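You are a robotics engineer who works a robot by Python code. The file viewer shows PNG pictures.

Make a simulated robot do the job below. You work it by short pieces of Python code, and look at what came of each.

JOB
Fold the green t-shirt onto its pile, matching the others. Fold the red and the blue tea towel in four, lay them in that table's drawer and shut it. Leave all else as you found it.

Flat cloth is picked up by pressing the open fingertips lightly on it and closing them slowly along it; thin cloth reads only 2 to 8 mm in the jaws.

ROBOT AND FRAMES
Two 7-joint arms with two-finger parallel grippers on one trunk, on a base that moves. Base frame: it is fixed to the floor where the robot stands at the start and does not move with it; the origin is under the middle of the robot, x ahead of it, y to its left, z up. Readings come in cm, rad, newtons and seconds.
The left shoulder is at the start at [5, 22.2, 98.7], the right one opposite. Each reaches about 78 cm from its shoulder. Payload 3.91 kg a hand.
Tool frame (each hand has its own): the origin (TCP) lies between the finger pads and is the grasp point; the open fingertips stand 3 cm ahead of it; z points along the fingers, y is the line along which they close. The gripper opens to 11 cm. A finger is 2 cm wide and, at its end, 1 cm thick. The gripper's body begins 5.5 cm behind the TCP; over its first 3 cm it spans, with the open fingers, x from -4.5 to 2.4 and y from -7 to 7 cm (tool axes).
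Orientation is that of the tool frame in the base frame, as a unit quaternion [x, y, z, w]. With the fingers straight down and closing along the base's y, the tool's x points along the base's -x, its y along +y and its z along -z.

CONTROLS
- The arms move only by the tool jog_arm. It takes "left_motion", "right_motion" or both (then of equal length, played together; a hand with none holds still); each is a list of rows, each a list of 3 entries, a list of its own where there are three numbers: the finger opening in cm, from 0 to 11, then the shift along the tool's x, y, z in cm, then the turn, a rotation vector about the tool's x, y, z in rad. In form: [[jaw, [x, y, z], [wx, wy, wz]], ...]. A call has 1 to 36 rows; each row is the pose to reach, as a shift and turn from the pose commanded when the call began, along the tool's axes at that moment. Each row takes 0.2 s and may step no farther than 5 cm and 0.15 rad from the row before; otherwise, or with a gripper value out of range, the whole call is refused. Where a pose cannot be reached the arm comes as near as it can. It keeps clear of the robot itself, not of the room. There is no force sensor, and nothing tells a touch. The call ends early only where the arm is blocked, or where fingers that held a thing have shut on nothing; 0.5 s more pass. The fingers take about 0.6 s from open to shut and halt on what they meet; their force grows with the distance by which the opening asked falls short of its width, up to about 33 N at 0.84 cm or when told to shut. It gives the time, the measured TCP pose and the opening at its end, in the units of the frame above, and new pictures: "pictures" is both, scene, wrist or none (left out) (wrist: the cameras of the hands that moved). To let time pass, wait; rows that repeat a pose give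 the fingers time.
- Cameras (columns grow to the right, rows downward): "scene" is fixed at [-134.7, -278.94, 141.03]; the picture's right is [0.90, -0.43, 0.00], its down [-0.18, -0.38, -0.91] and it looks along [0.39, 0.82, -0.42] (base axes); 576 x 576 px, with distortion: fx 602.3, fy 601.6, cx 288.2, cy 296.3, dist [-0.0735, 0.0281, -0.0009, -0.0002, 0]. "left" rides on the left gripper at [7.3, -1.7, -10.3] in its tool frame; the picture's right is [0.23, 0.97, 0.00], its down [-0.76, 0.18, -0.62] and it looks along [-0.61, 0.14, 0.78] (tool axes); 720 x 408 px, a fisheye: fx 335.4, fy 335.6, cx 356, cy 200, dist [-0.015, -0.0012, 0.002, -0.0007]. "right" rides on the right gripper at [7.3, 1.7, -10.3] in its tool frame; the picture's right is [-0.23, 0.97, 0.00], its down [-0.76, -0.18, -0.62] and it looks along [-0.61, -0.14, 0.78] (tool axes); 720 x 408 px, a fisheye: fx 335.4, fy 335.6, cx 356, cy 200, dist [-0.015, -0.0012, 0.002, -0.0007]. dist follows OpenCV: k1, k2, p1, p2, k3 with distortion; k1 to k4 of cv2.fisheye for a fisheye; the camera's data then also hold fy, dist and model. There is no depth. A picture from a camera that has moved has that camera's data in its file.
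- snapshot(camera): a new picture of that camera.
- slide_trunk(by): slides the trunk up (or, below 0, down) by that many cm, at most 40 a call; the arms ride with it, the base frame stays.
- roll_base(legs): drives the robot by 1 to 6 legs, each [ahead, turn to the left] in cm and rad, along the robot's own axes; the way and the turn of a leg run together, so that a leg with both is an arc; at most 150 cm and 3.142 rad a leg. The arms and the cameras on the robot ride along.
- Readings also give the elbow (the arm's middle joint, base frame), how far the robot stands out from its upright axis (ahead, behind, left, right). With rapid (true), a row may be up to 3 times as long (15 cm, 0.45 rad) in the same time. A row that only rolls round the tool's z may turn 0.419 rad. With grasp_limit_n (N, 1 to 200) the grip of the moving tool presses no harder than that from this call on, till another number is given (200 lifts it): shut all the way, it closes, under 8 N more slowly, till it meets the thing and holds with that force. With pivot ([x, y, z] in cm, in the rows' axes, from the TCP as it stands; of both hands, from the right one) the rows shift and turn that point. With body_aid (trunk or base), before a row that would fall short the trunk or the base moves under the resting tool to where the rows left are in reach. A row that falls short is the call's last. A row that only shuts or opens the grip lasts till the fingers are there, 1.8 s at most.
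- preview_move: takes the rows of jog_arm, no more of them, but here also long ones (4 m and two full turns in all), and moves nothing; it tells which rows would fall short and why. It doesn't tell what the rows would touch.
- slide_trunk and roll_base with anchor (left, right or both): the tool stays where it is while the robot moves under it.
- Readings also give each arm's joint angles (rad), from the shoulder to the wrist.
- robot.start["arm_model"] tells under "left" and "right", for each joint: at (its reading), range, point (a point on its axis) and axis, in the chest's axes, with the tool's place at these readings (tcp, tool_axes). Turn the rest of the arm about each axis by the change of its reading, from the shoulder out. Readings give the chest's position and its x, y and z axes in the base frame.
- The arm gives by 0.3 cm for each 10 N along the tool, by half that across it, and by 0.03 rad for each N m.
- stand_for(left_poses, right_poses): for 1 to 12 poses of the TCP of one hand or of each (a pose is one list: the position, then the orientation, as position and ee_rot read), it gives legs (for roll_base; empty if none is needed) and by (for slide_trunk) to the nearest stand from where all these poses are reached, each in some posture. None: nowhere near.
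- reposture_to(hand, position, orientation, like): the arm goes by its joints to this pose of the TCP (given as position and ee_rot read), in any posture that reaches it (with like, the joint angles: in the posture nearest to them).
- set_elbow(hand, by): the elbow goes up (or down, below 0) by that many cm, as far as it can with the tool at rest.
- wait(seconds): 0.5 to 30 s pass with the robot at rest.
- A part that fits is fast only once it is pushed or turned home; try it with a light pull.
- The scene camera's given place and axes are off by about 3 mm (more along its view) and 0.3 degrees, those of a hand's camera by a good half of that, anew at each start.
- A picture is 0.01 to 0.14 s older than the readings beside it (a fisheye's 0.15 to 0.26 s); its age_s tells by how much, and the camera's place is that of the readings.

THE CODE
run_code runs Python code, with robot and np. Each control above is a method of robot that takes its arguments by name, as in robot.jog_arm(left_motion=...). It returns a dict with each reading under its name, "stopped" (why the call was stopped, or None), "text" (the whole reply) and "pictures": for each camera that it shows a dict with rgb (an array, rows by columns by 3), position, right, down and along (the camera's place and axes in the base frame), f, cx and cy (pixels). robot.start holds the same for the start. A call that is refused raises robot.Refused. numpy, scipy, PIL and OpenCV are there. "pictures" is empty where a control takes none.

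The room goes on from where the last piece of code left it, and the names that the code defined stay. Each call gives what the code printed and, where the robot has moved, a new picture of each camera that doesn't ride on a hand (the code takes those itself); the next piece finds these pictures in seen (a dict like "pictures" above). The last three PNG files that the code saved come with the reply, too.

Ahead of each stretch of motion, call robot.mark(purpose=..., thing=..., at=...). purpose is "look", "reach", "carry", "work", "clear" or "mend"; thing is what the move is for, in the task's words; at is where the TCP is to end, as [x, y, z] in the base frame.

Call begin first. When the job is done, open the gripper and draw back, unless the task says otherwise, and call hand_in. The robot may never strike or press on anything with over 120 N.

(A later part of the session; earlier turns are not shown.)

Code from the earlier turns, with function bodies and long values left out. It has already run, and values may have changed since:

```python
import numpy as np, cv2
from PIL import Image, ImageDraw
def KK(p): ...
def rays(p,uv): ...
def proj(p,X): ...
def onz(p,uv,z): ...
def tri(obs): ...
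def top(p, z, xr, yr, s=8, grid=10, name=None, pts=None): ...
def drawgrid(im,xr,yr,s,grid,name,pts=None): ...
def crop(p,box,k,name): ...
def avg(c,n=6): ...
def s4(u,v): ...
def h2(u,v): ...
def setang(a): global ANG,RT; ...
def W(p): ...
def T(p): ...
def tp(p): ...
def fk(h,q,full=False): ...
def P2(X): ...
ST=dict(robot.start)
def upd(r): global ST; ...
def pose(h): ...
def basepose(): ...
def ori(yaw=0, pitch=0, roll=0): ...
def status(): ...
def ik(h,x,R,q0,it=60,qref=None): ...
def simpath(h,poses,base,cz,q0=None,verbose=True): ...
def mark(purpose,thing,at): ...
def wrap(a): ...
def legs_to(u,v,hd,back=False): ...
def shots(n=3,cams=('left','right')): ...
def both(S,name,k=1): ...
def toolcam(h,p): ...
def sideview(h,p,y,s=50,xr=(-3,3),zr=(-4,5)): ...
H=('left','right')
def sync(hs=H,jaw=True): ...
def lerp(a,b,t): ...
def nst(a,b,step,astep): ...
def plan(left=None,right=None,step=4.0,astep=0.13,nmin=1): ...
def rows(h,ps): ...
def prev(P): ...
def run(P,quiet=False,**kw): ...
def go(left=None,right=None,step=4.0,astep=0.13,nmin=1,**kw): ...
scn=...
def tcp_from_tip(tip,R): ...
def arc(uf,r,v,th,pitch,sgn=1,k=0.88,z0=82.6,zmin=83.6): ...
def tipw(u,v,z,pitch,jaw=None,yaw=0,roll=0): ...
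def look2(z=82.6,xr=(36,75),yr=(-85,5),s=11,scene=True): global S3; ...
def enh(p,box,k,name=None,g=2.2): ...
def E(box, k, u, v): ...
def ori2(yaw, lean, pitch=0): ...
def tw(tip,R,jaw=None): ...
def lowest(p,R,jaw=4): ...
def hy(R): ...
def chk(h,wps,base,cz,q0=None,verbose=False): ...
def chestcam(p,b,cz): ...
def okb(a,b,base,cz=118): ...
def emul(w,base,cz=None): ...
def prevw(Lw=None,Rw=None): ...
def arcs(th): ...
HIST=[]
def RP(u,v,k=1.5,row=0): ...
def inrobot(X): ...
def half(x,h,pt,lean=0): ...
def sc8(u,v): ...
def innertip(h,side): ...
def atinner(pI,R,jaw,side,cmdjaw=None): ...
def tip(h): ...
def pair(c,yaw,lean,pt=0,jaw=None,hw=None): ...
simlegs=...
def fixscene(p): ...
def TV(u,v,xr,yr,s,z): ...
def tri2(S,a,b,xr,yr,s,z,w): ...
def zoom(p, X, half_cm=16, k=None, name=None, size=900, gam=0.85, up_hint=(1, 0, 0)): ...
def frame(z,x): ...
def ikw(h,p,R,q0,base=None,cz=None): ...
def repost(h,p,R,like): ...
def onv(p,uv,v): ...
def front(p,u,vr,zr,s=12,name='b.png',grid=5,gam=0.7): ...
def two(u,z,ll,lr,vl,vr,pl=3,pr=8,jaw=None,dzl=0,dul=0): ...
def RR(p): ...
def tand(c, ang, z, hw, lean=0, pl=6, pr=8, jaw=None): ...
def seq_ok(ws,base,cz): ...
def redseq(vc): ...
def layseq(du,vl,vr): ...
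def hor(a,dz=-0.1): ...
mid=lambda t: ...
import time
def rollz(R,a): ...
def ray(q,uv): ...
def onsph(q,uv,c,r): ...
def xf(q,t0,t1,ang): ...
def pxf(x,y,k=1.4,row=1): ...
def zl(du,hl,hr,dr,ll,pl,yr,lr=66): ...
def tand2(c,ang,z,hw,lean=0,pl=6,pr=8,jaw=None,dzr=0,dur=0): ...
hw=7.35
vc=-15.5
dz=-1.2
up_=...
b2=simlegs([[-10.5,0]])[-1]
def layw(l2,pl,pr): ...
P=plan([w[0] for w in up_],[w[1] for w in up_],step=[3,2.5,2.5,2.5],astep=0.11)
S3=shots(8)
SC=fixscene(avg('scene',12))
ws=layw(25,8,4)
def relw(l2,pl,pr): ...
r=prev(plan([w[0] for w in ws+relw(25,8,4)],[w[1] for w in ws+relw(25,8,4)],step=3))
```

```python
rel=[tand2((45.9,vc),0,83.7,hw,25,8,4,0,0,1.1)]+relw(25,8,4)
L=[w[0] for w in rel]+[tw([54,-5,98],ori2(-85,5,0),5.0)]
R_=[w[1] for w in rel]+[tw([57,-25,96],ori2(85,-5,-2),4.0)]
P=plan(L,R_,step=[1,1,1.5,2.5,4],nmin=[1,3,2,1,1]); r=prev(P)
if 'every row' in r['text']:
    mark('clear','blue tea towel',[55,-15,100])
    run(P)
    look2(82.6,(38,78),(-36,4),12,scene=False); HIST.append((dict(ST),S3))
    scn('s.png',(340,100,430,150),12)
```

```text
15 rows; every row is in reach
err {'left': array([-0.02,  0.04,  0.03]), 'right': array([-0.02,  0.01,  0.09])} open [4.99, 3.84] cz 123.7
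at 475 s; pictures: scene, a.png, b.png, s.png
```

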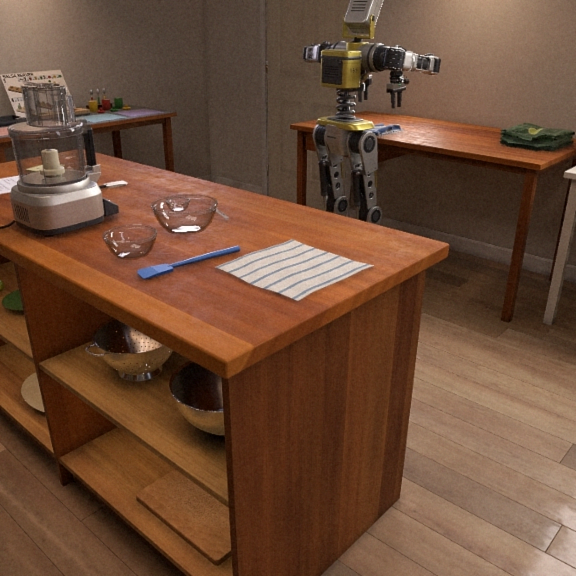

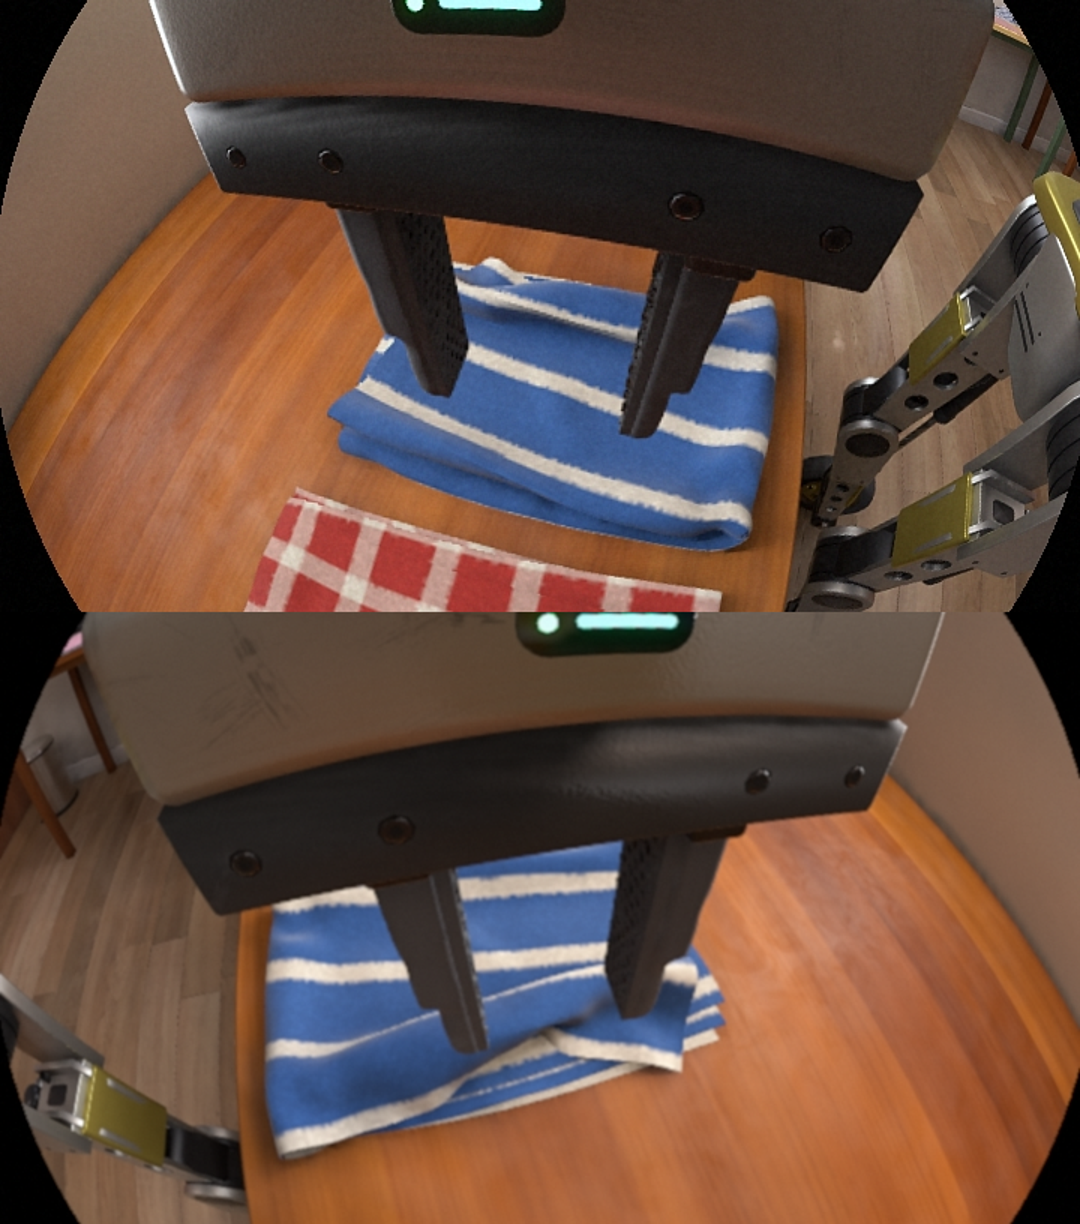

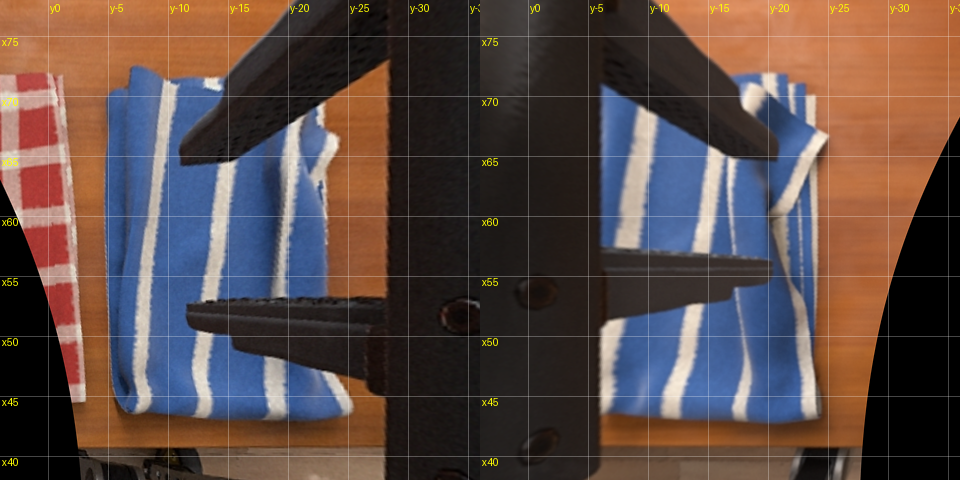

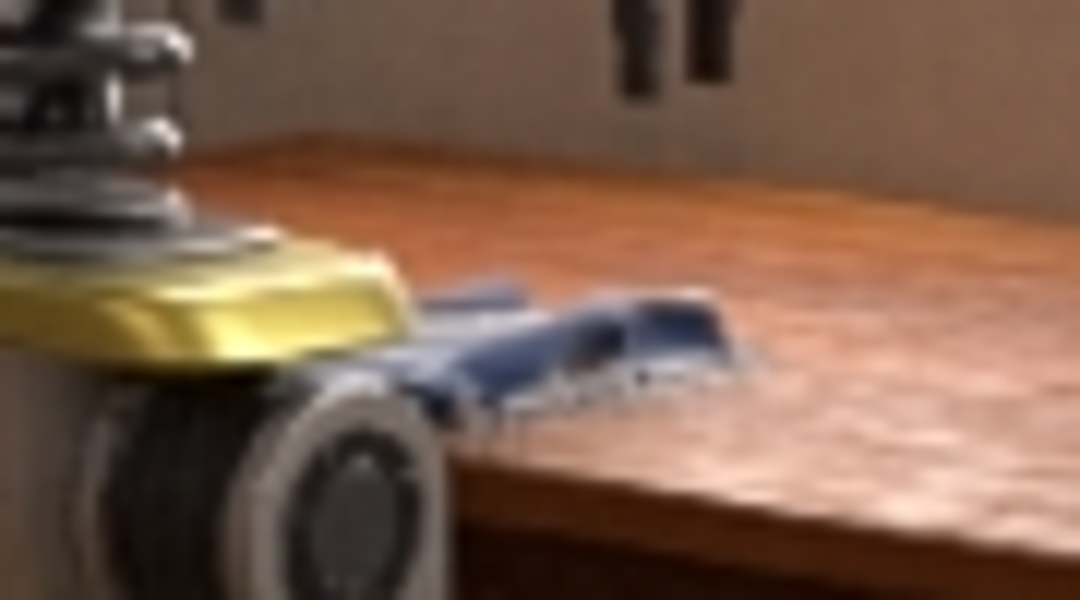

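```python
S3=shots(8)
a=np.array(top(S3['right'],82.6,(55,75),(-28,-12),45,grid=1,name='b.png'))
zr=zoom(S3['right'],[65,-20,83],9,name='a.png',size=900,gam=0.7)
print(S3['right']['position'],S3['left']['position'])
```

```text
[ 53.57 -31.45 109.37] [ 50.58   2.03 111.13]
at 475 s; pictures: b.png, a.png
```

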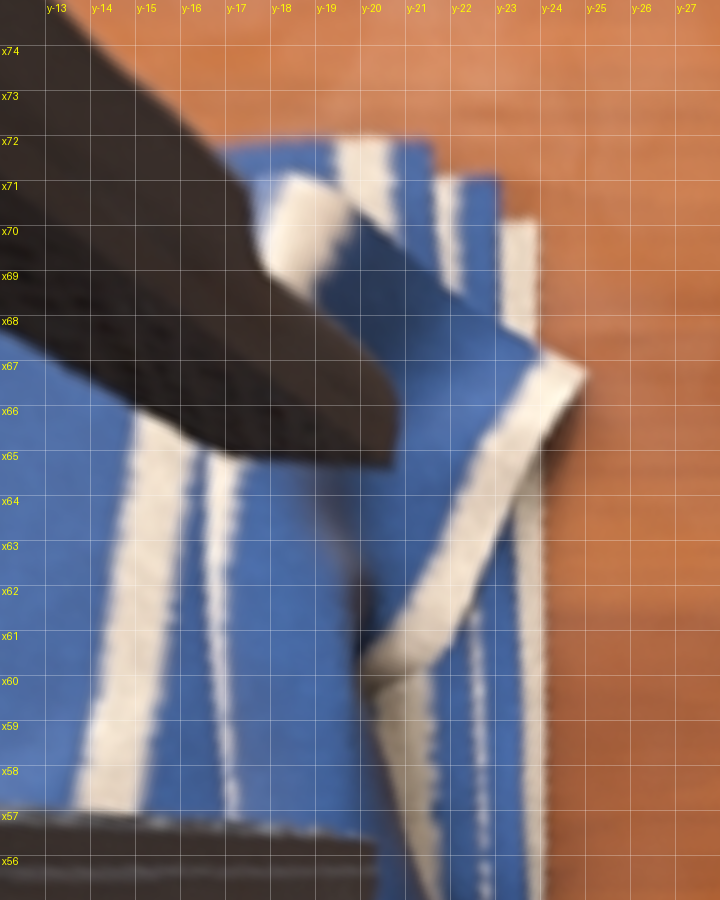

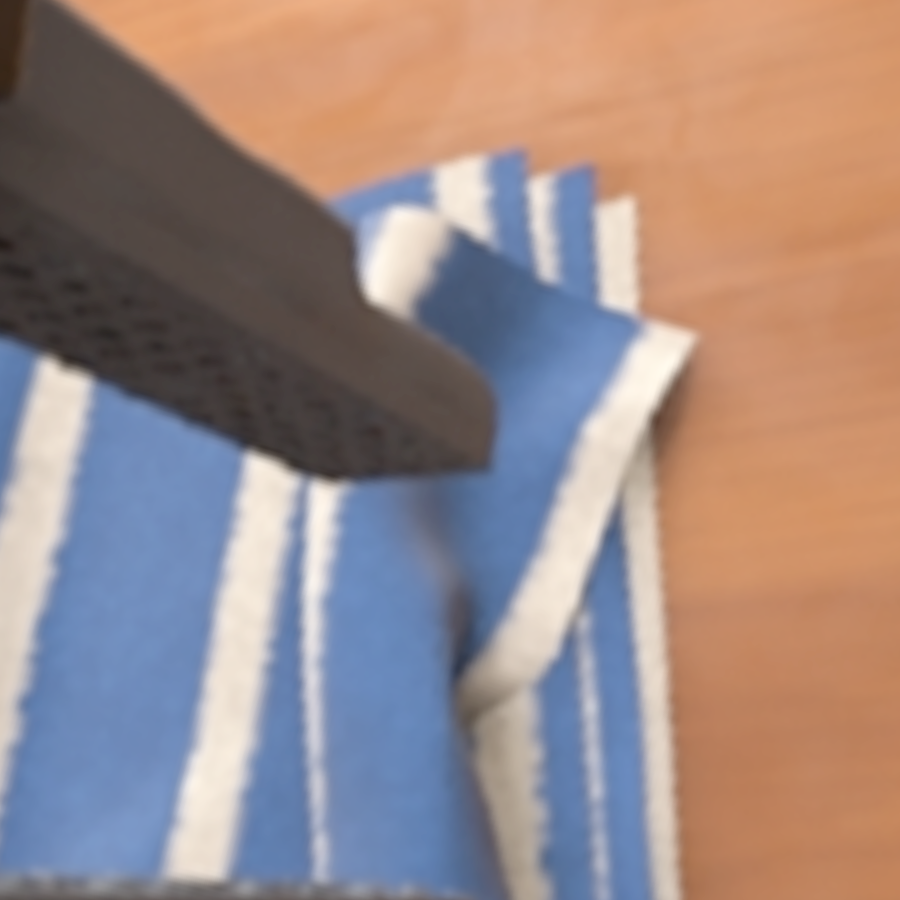

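```python
RLs=ori2(-90,0,20); RRs=ori2(0,15,20)
c0=np.array([64.6,-21.4,0])+[0.9,0.95,0]
L=[tw([63.3,-12.3,86],RLs,8),tw([63.3,-12.3,83.6],RLs,8),tw([63.3,-12.3,82.55],RLs,8),tw([63.3,-12.3,82.55],RLs,8)]
R_=[tw(c0+[-0.5,-1.5,88.5],RRs,0),tw(c0+[0,-0.5,85],RRs,0),tw(c0+[0,0,82.9],RRs,0),tw(c0+[3.0,0.1,82.88],RRs,0)]
L2=[tw([63.3,-12.3,82.66],RLs,8),tw([63.3,-8.7,82.66],ori2(-84,0,20),8)]
R2=[tw(c0+[3.0,0.1,82.72],RRs,0)]*2
r=prev(plan(L+L2,R_+R2,step=[3.5,2,1,0.8,1,0.8]))
if 'every row' in r['text']:
    mark('work','blue tea towel',[68,-21,86])
    run(plan(L,R_,step=[3.5,2,1,0.8]))
    S3=shots(4); both(S3,'a.png',1.4)
```

```text
28 rows; every row is in reach
err {'left': array([ 0.09, -0.04,  0.24]), 'right': array([-0.1 ,  0.02,  0.14])} open [7.77, 0.0] cz 123.68
at 480 s; pictures: scene, a.png
```

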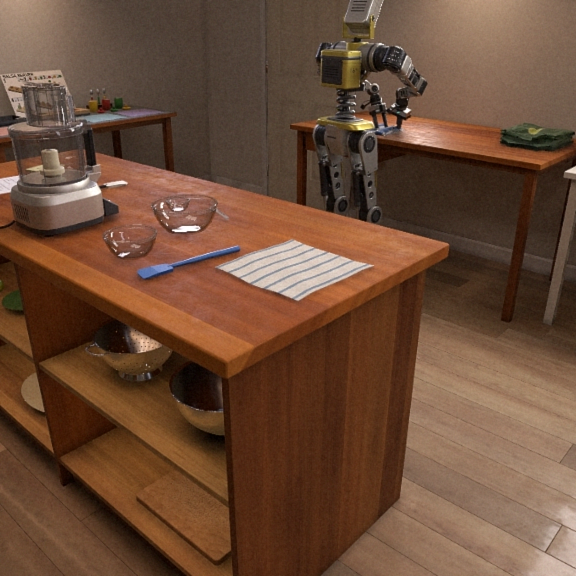

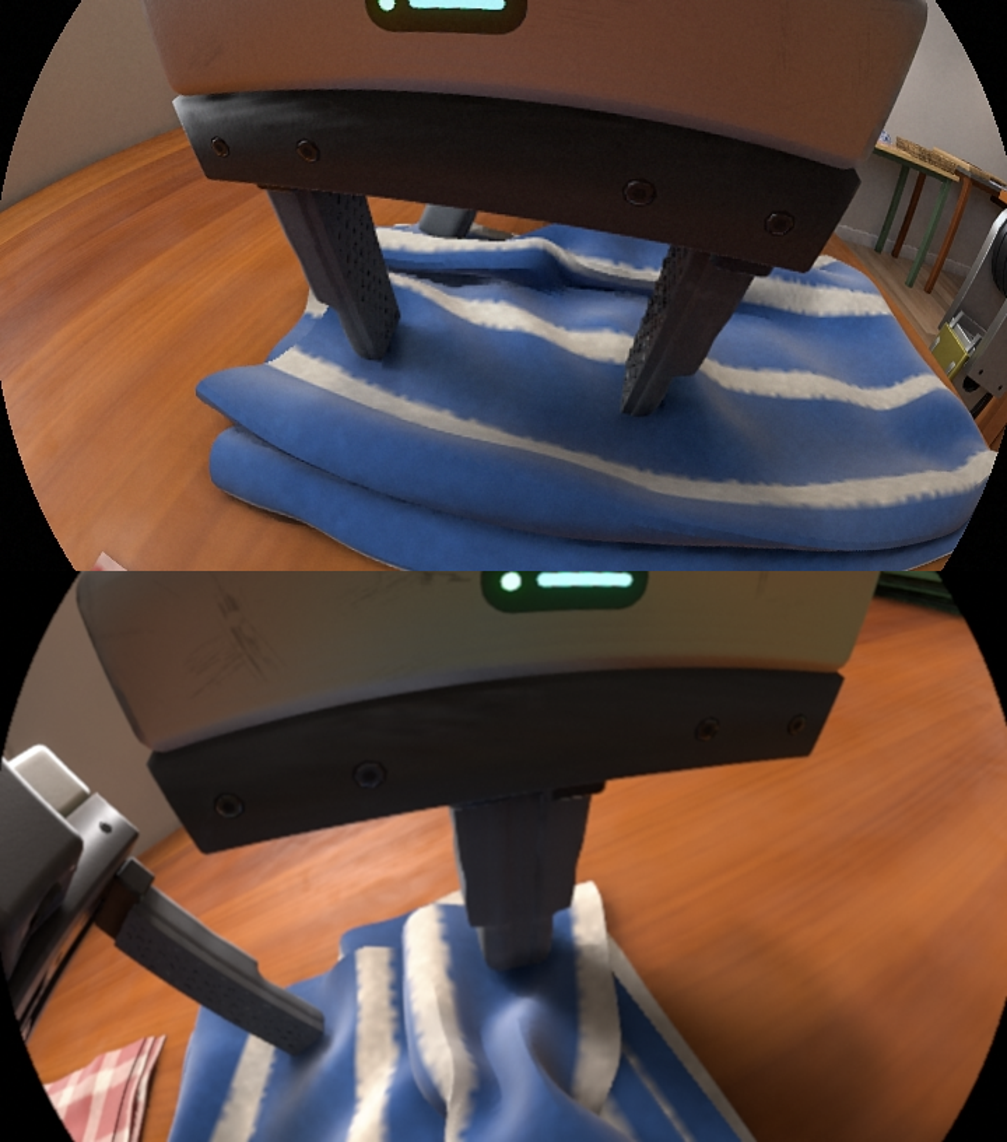

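```python
run(plan(L2,R2,step=[1,0.8]))
S3=shots(4); both(S3,'a.png',1.4)
```

```text
err {'left': array([-0.07,  0.  ,  0.14]), 'right': array([0.01, 0.04, 0.26])} open [7.8, 0.0] cz 123.69
at 482 s; pictures: scene, a.png
```

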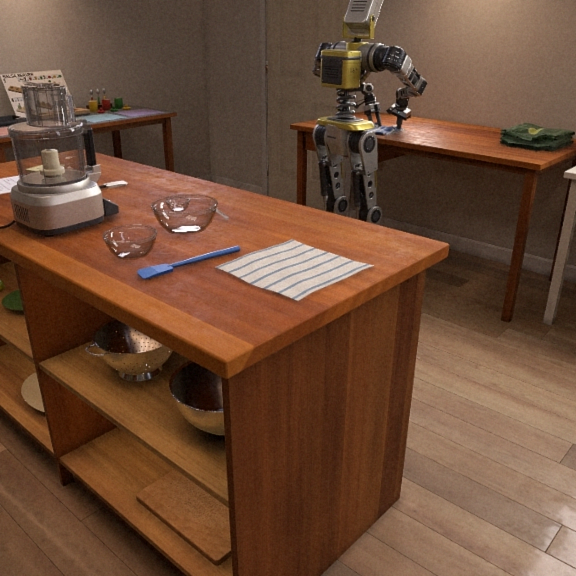

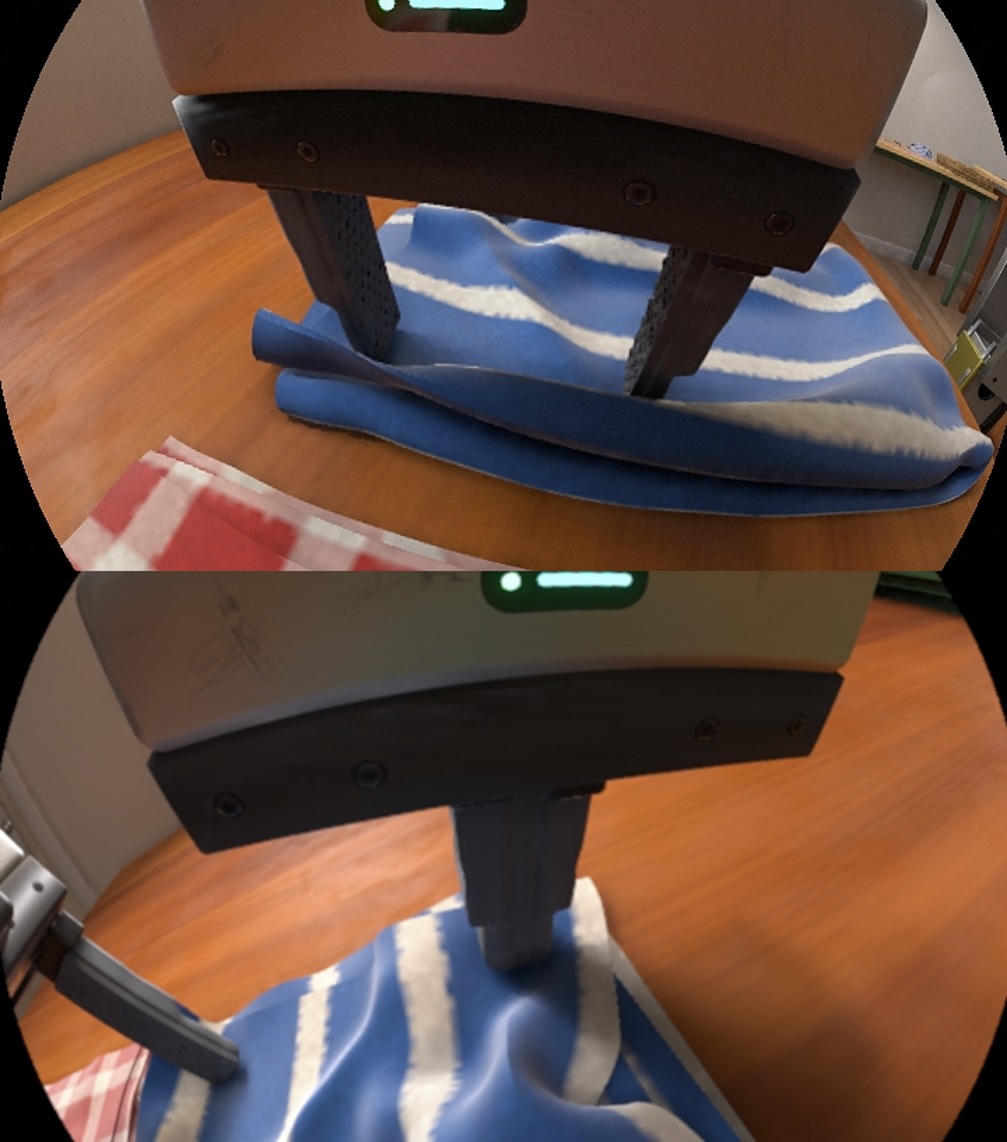

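```python
mark('clear','blue tea towel',[55,-12,101])
L=[tw([63.3,-9.2,87],ori2(-84,0,18),8),tw([55,-6,98],ori2(-85,5,0),8)]
R_=[tw(c0+[2.5,0,87.5],RRs,0),tw([52,-22,98],ori2(0,0,-5),6)]
P=plan(L,R_,step=[2.5,4]); r=prev(P)
if 'every row' in r['text']:
    run(P)
    look2(82.6,(38,78),(-36,4),12,scene=False); HIST.append((dict(ST),S3))
    scn('s.png',(340,100,430,150),12)
```

```text
7 rows; every row is in reach
err {'left': array([-0.02, -0.13, -0.04]), 'right': array([-0.03, -0.02,  0.03])} open [8.1, 6.0] cz 123.75
at 484 s; pictures: scene, a.png, b.png, s.png
```

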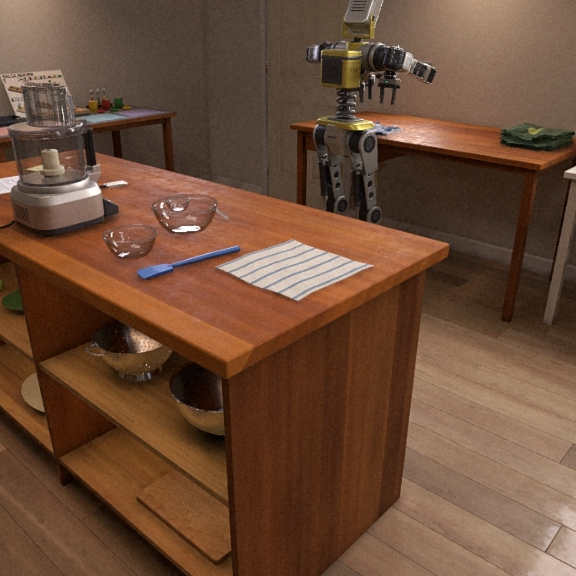

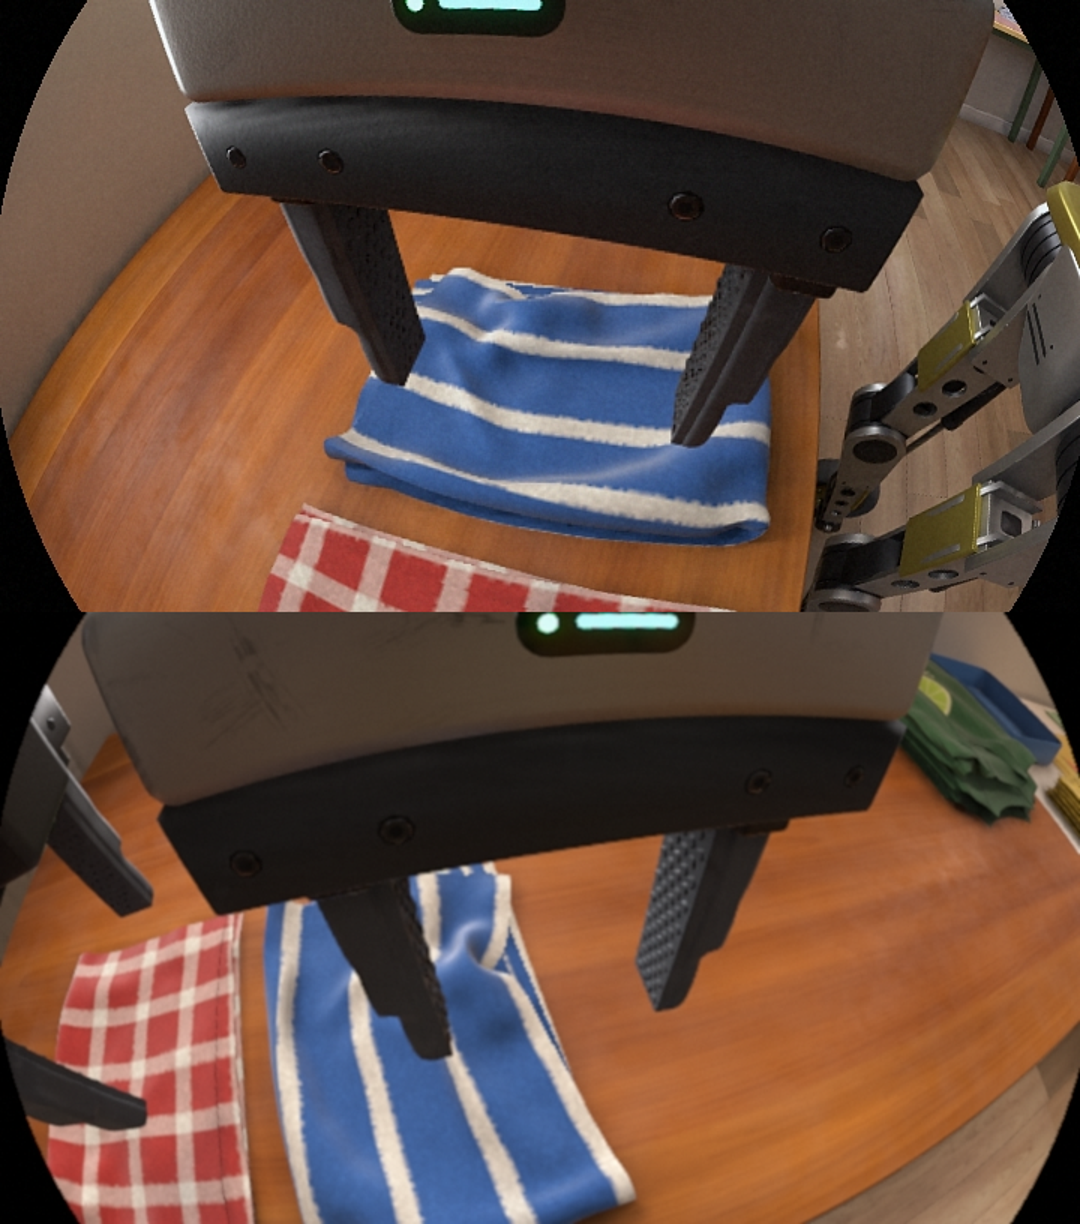

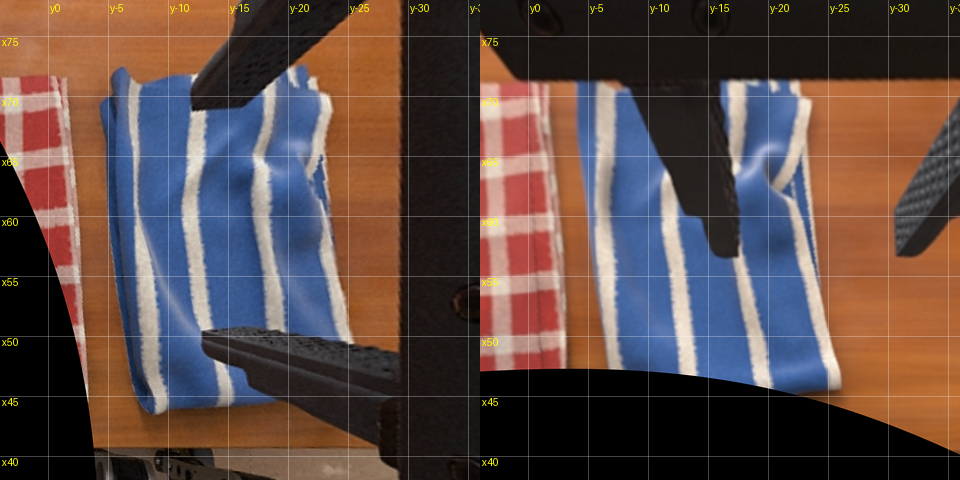

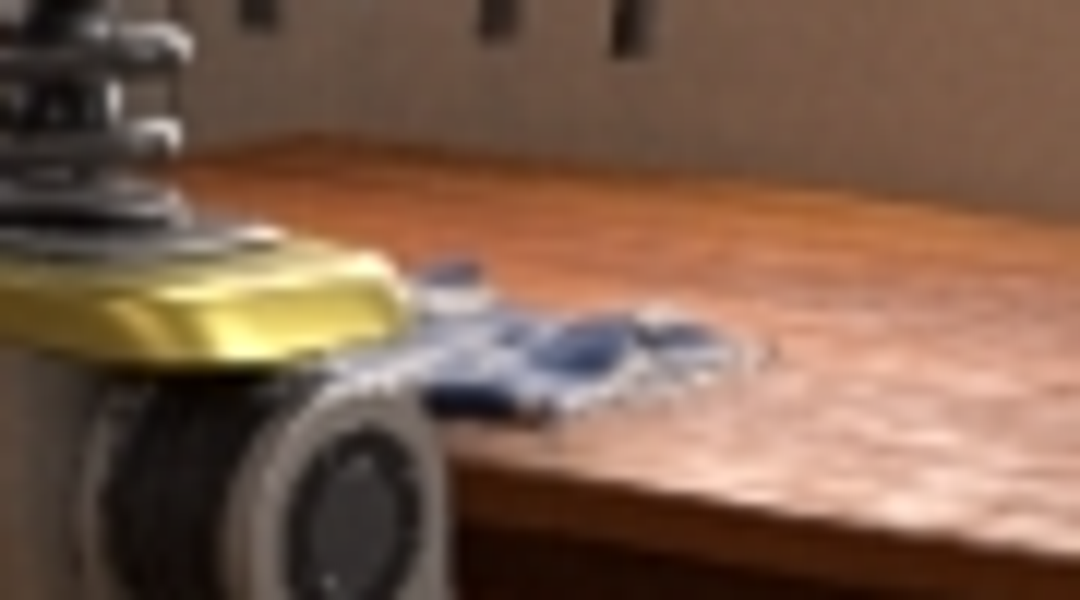

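```python
from scipy.optimize import least_squares
b=basepose(); print(b)
def mk(x): return [[-8,x[0]],[x[1],0],[-8,float(np.radians(0-b[2])-x[0])]]
def simf(legs):
    x,y,h=b[0],b[1],np.radians(b[2])
    for d,a in legs:
        for i in range(50):
            h+=a/100; x+=d/50*np.cos(h); y+=d/50*np.sin(h); h+=a/100
    return np.array([x,y])
s=least_squares(lambda x:simf(mk(x))-[-10,-5],[-0.7,-15]); legs=[[float(a),float(c)] for a,c in mk(s.x)]; print(legs,np.array(simlegs(legs)))
```

```text
[ 13.21 -25.73  -7.6 ]
[[-8.0, -0.8087844778971527], [-16.39567103019394, 0.0], [-8.0, 0.9414835595958768]] [[  6.5 -21.8 -53.9]
 [ -3.1  -8.5 -53.9]
 [-10.   -5.    0. ]]
at 484 s; pictures: none, as the robot has not moved
```

```python
mark('reach','drawer',[39.5,1.9,74.5])
r=upd(robot.roll_base(legs=legs)); print(r['stopped']); sync(); status()
S3=shots(3); both(S3,'a.png',1.4); HIST.append((dict(ST),S3))
SC=fixscene(avg('scene',10)); front(SC,42.3,(-50,42),(55,90),10,name='b.png')
```

```text
None
t 490.3 base [-9.91 -5.17  0.65] chest z 123.66 stopped None
left [ 28.07  20.47 100.85] z-axis [ 0.09  0.02 -1.  ] y-axis [0.97 0.23 0.09] open 8.1 q [ 1.43  1.11 -1.54  2.12  1.38 -1.49 -0.33] elb [  9.13  43.2  121.5 ]
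right [ 28.    4.3 100.9] z-axis [-0.08 -0.01 -1.  ] y-axis [-0.15  0.99  0.  ] open 6.0 q [ 1.3  -0.05 -1.39  1.42  1.35 -1.74  1.3 ] elb [ 23.82 -23.5  116.1 ]
at 490 s; pictures: scene, a.png, b.png
```

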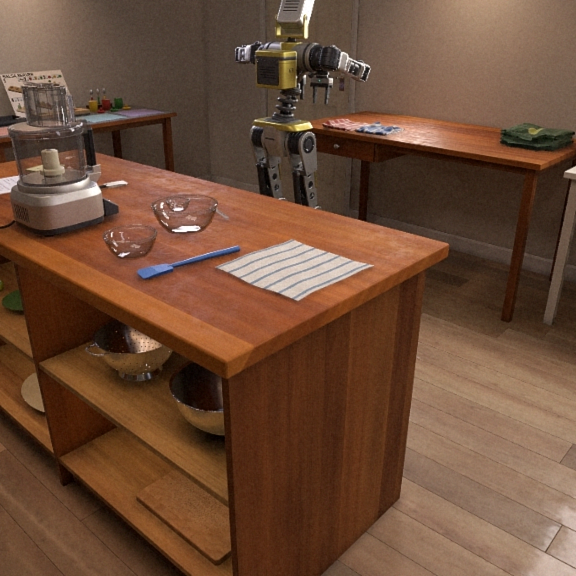

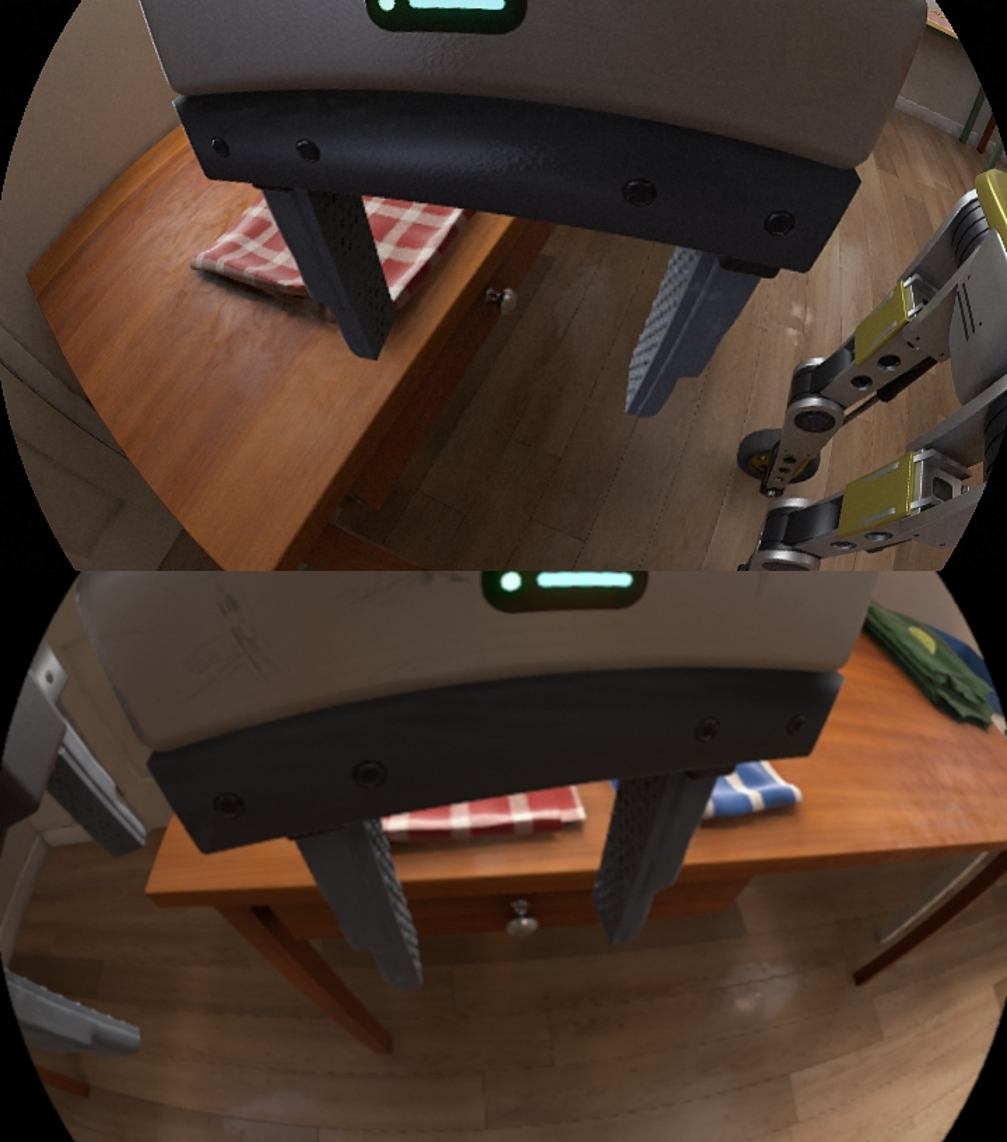

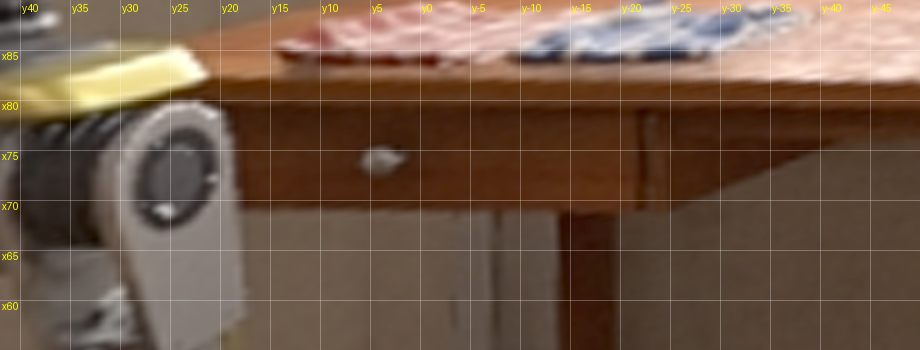

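```python
S3=shots(10)
kl=zoom(S3['left'],[40.5,1.9,73.8],5,size=600,gam=0.55); kr=zoom(S3['right'],[40.5,1.9,73.8],5,size=600,gam=0.55)
Image.fromarray(np.hstack([kl['rgb'],kr['rgb']])).save('a.png')
a=np.array(front(S3['right'],43,(-30,36),(64,82),15,name='b.png',gam=0.5,grid=2)); b_=np.array(front(S3['left'],43,(-30,36),(64,82),15,name='b.png',gam=0.4,grid=2))
Image.fromarray(np.vstack([a,b_])).save('b.png')
```

```text
at 490 s; pictures: a.png, b.png
```

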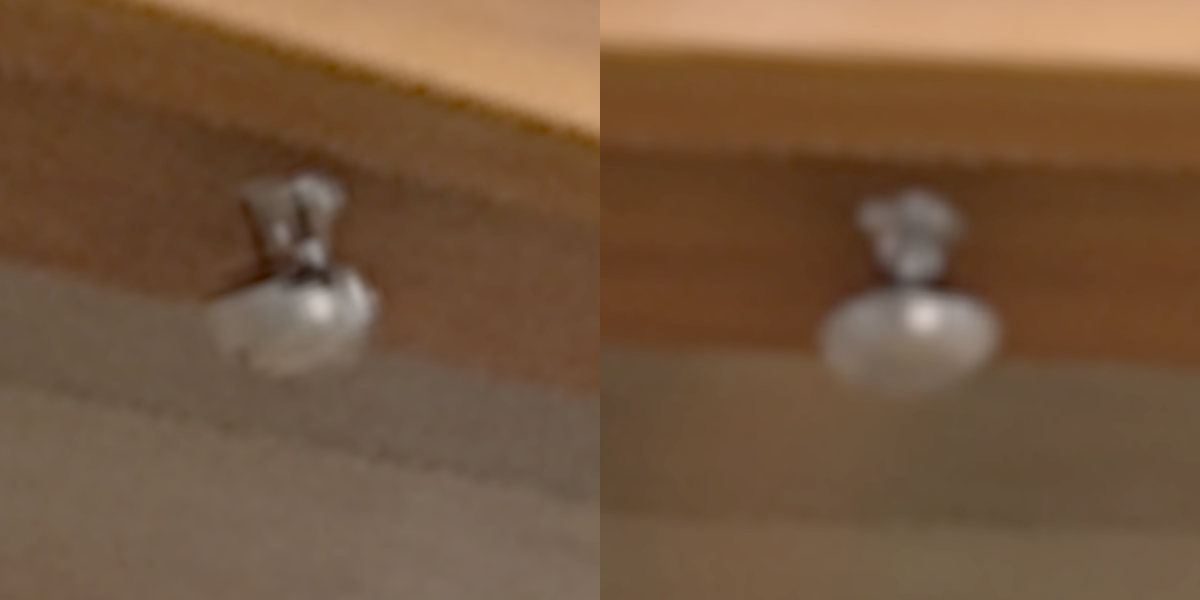

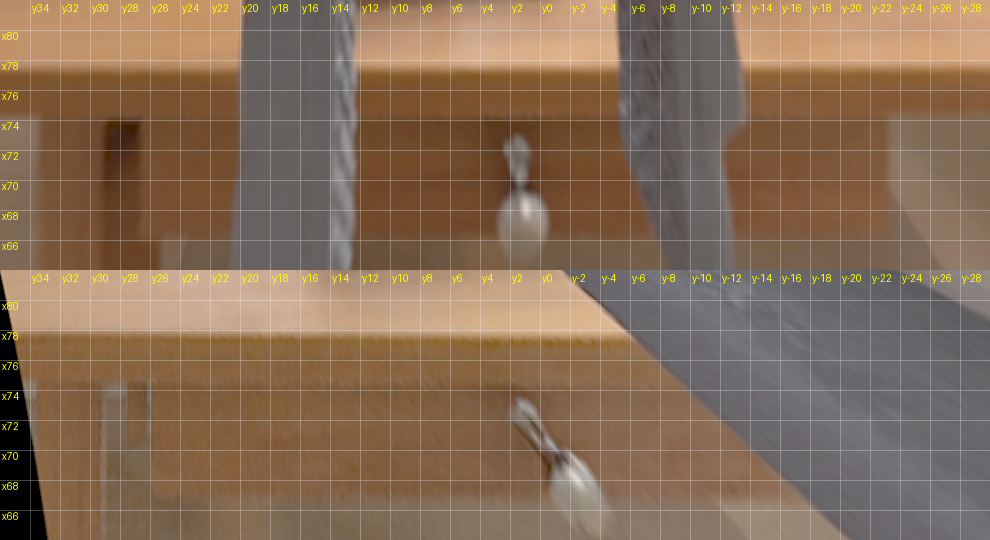

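```python
print('head',tri([(kl,(294,322)),(kr,(310,340))]),'base',tri([(kl,(293,195)),(kr,(312,218))]))
print('head',tri([(kl,(294,322)),(kr,(310,340)),(SC,proj(SC,[42.3,4,74])[0])]))
K=np.array([39.9,1.8,74.0])
def kp(u,pt,jaw,yaw=0,back=0):
    R=ori(yaw,pt); return (np.array([u,K[1],K[2]])+R[:,2]*(1.3-2.9-back),R,jaw)
for cz in (123.7,116,110):
  for h in H:
    wps=[kp(39.9,55,6,0,8),kp(39.9,55,6),kp(30,45,0),kp(20,30,0),kp(10,12,0),kp(6,8,0)]
    q=np.array(ST[h+'_joint angles']); out=[]
    for w in wps:
        q,e=chk(h,[w],basepose(),cz,q); out.append((float(e),round(float(q[3]),2),round(float(q[1]),2),round(float(q[5]),2)))
    print(cz,h,out)
```

```text
head (array([40.19,  1.66, 73.2 ]), [0.13, 0.13]) base (array([42.57,  1.61, 73.1 ]), [0.12, 0.12])
head (array([39.71,  2.06, 74.42]), [0.35, 0.36, 0.2])
123.7 left [(0.0, 1.66, 0.43, -1.21), (0.0, 1.26, 0.29, -0.96), (0.0, 1.61, 0.42, -1.17), (0.0, 1.85, 0.49, -1.35), (0.0, 2.0, 0.52, -1.49), (0.0, 2.04, 0.52, -1.52)]
123.7 right [(0.0, 1.3, -0.06, -1.4), (0.0, 0.83, -0.17, -1.05), (0.0, 1.25, -0.04, -1.31), (0.0, 1.5, 0.02, -1.46), (0.0, 1.65, 0.04, -1.55), (0.0, 1.68, 0.04, -1.58)]
116 left [(0.0, 1.92, 0.5, -1.4), (0.0, 1.58, 0.41, -1.16), (0.0, 1.89, 0.5, -1.38), (0.0, 2.12, 0.53, -1.58), (0.0, 2.25, 0.53, -1.73), (0.0, 2.29, 0.53, -1.77)]
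116 right [(0.0, 1.57, -0.02, -1.56), (0.0, 1.22, -0.05, -1.27), (0.0, 1.54, 0.01, -1.5), (0.0, 1.76, 0.03, -1.66), (0.0, 1.88, 0.02, -1.74), (0.0, 1.91, 0.0, -1.76)]
110 left [(0.0, 2.09, 0.53, -1.55), (0.0, 1.77, 0.47, -1.29), (0.0, 2.07, 0.52, -1.53), (0.0, 2.28, 0.52, -1.76), (0.0, 2.41, 0.49, -1.91), (0.0, 2.46, 0.47, -1.94)]
110 right [(0.0, 1.73, -0.0, -1.65), (0.0, 1.43, -0.01, -1.39), (0.0, 1.71, 0.02, -1.62), (0.0, 1.91, 0.0, -1.77), (0.0, 2.01, -0.03, -1.83), (0.0, 2.05, -0.08, -1.82)]
at 490 s; pictures: none, as the robot has not moved
```

```python
K=np.array([40.0,1.75,73.8])
mark('reach','drawer',[39,1.75,74.5])
upd(robot.slide_trunk(by=-8)); sync()
P=plan(None,[kp(40.0,55,6,0,6.5)],step=3,astep=0.13); r=prev(P)
if 'every row' in r['text']:
    run(P)
    S4=shots(6,('right',)); both(S4,'a.png',1.4)
    k3=zoom(S4['right'],K,4,name='b.png',size=600,gam=0.6,up_hint=(0,0,1))
```

```text
9 rows; every row is in reach
err {'right': array([ 0.04,  0.02, -0.06])} open [6.0] cz 115.67
at 494 s; pictures: scene, a.png, b.png
```

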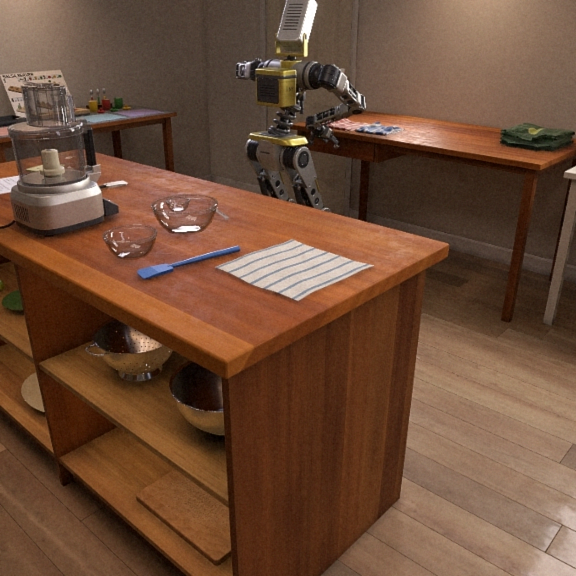

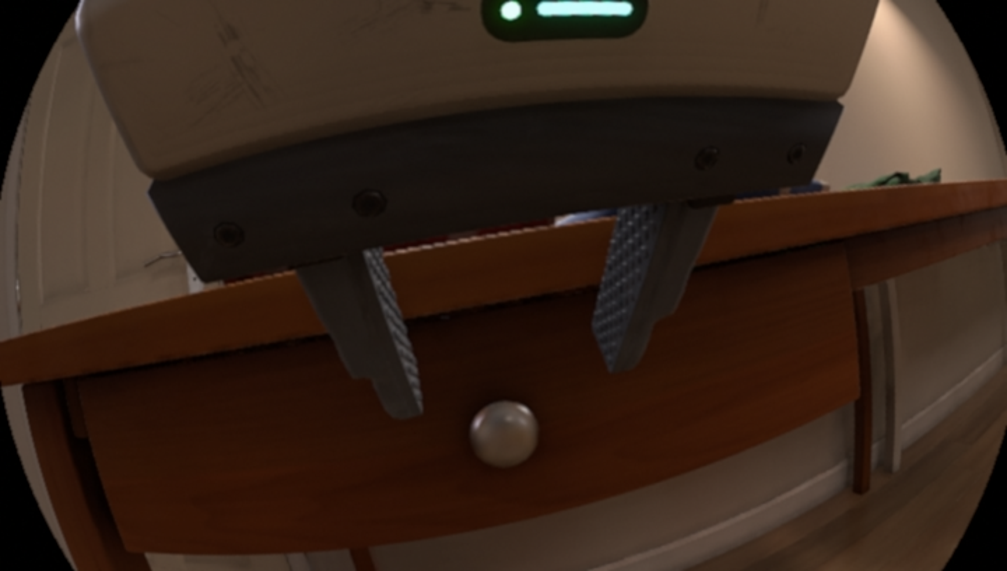

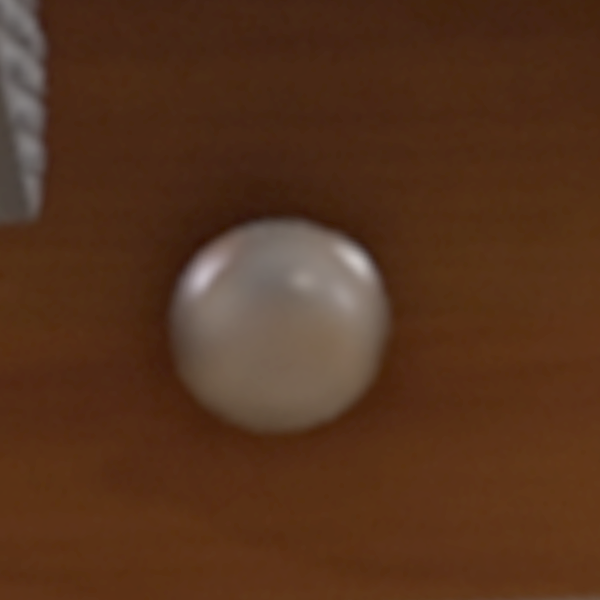

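```python
Kt=tri([(kl,(294,322)),(kr,(310,340)),(k3,(280,326))]); print(Kt); K=Kt[0].copy()
print('front corners',[onv(S4['right'],pxf(*p_,row=0),0) if False else None for p_ in []])
def onu(q,uv,u):
    # point of the pixel's ray on the plane u
    a=onz(q,uv,0.0)[0]; o=np.array(q['position']); d=a-o; return o+d*(u-o[0])/d[0]
print([onu(S4['right'],pxf(*p_,row=0),42.55).round(1) for p_ in ((128,551),(858,398))])
go(None,[kp(K[0],55,5,0,2),kp(K[0],55,4.5)],step=[2,1.2])
go(None,[kp(K[0],55,0)],nmin=4)
print('jaw',ST['right_opening'])
if 2.0<ST['right_opening']<3.4:
    mark('work','drawer',[10,K[1],75.5])
    go(None,[kp(K[0]-2,55,0),kp(K[0]-10,52,0)],step=[0.7,2])
    S5=shots(3); both(S5,'a.png',1.3)
```

```text
(array([40.09,  1.84, 73.44]), [0.14, 0.2, 0.17])
front corners []
[array([42.6, 25.9, 68.1]), array([ 42.6, -21.6,  68.2])]
err {'right': array([ 0.05, -0.03, -0.11])} open [4.51] cz 115.69
err {'right': array([-0.  ,  0.26, -0.07])} open [2.92] cz 115.69
jaw 2.92
err {'right': array([ 0.9 ,  0.24, -0.08])} open [2.92] cz 115.62
at 499 s; pictures: scene, a.png
```

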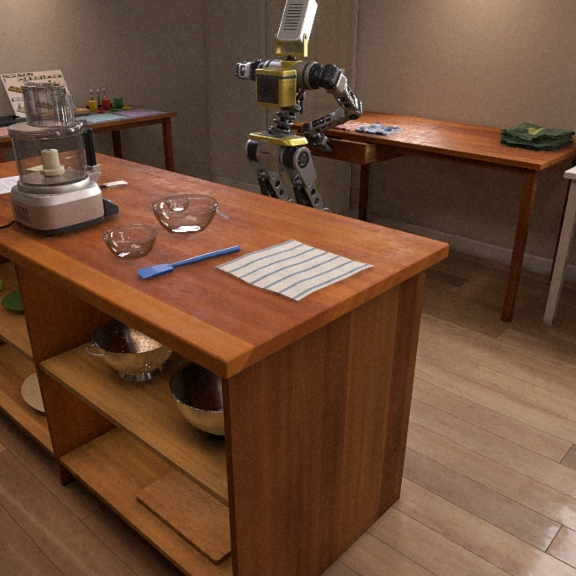

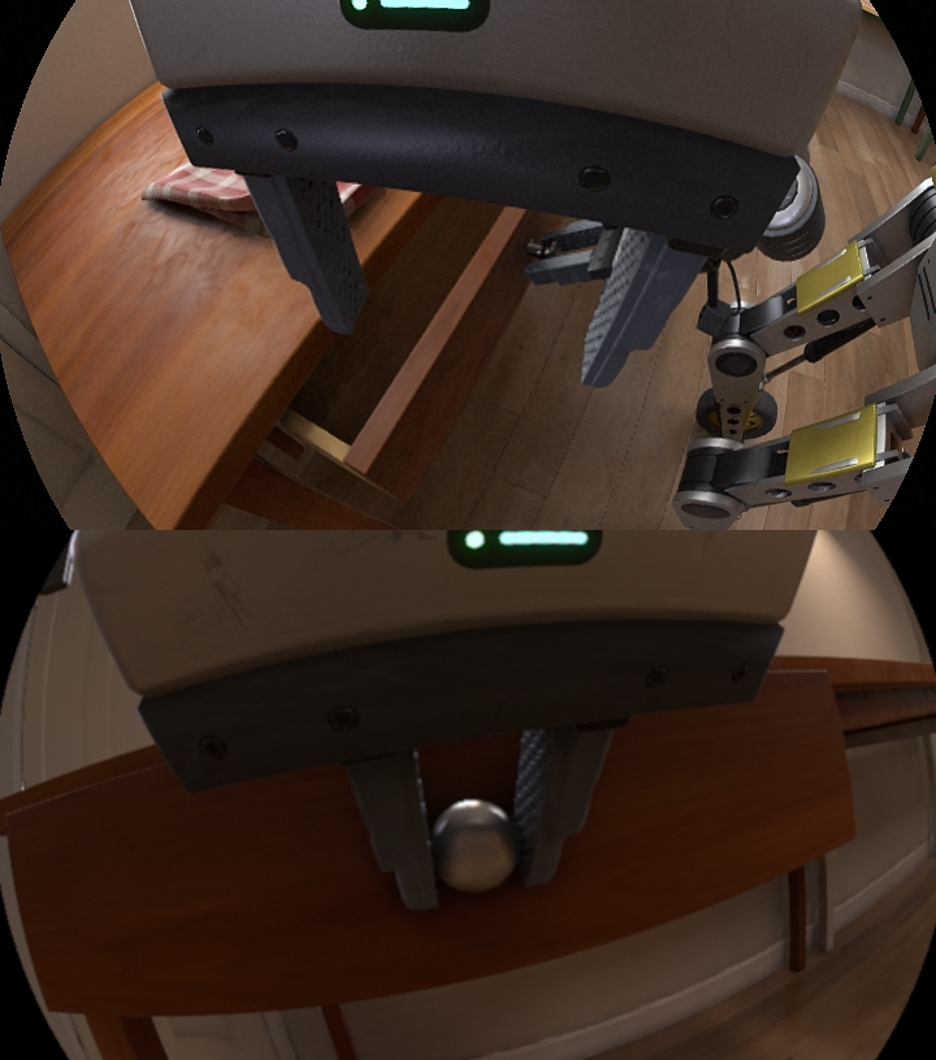

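```python
K[1]+=0.24
for wps in ([kp(20,33,0),kp(10,14,0),kp(6,8,0),kp(3,5,0)],):
    r=prev(plan(None,wps,step=2))
print(ST['stands out'])
```

```text
14 rows; right hand would fall short: row 9, 10, 11, 12, 13, 14 (row 9: the arm would meet the robot's body; short by 1.9 cm and 0.07 rad; no clear posture reaches the last pose from here; it does with the base -10.0 cm ahead and 0.0 to the left; with body_aid the robot looks for a place from which the rows are in reach)
[44.0, 29.0, 54.0, 29.0]
at 499 s; pictures: scene
```

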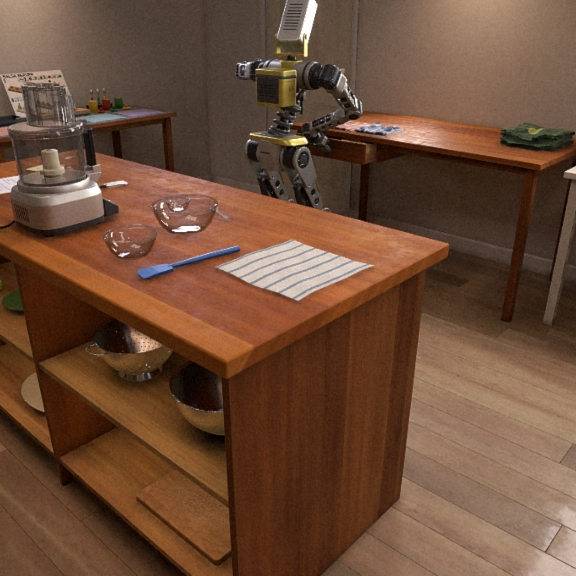

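```python
P=plan(None,[kp(17,22,0)],step=1.5,astep=0.06); r=prev(P)
if 'every row' in r['text']:
    run(P); status()
    S5=shots(3); both(S5,'a.png',1.3)
```

```text
9 rows; every row is in reach
err {'right': array([ 0.96, -0.01, -0.02])} open [2.92] cz 115.62
t 500.9 base [-9.92 -5.17  0.65] chest z 115.62 stopped None
left [28.1  20.52 92.81] z-axis [ 0.08  0.02 -1.  ] y-axis [0.97 0.24 0.08] open 8.1 q [ 1.42  1.11 -1.54  2.12  1.38 -1.49 -0.33] elb [  9.13  43.2  113.5 ]
right [17.36  2.06 74.9 ] z-axis [ 0.4  -0.   -0.92] y-axis [ 0.01  1.   -0.  ] open 2.92 q [ 0.91  0.   -1.88  1.77  0.47 -1.61  1.95] elb [ 18.28 -25.11  96.9 ]
at 501 s; pictures: scene, a.png
```

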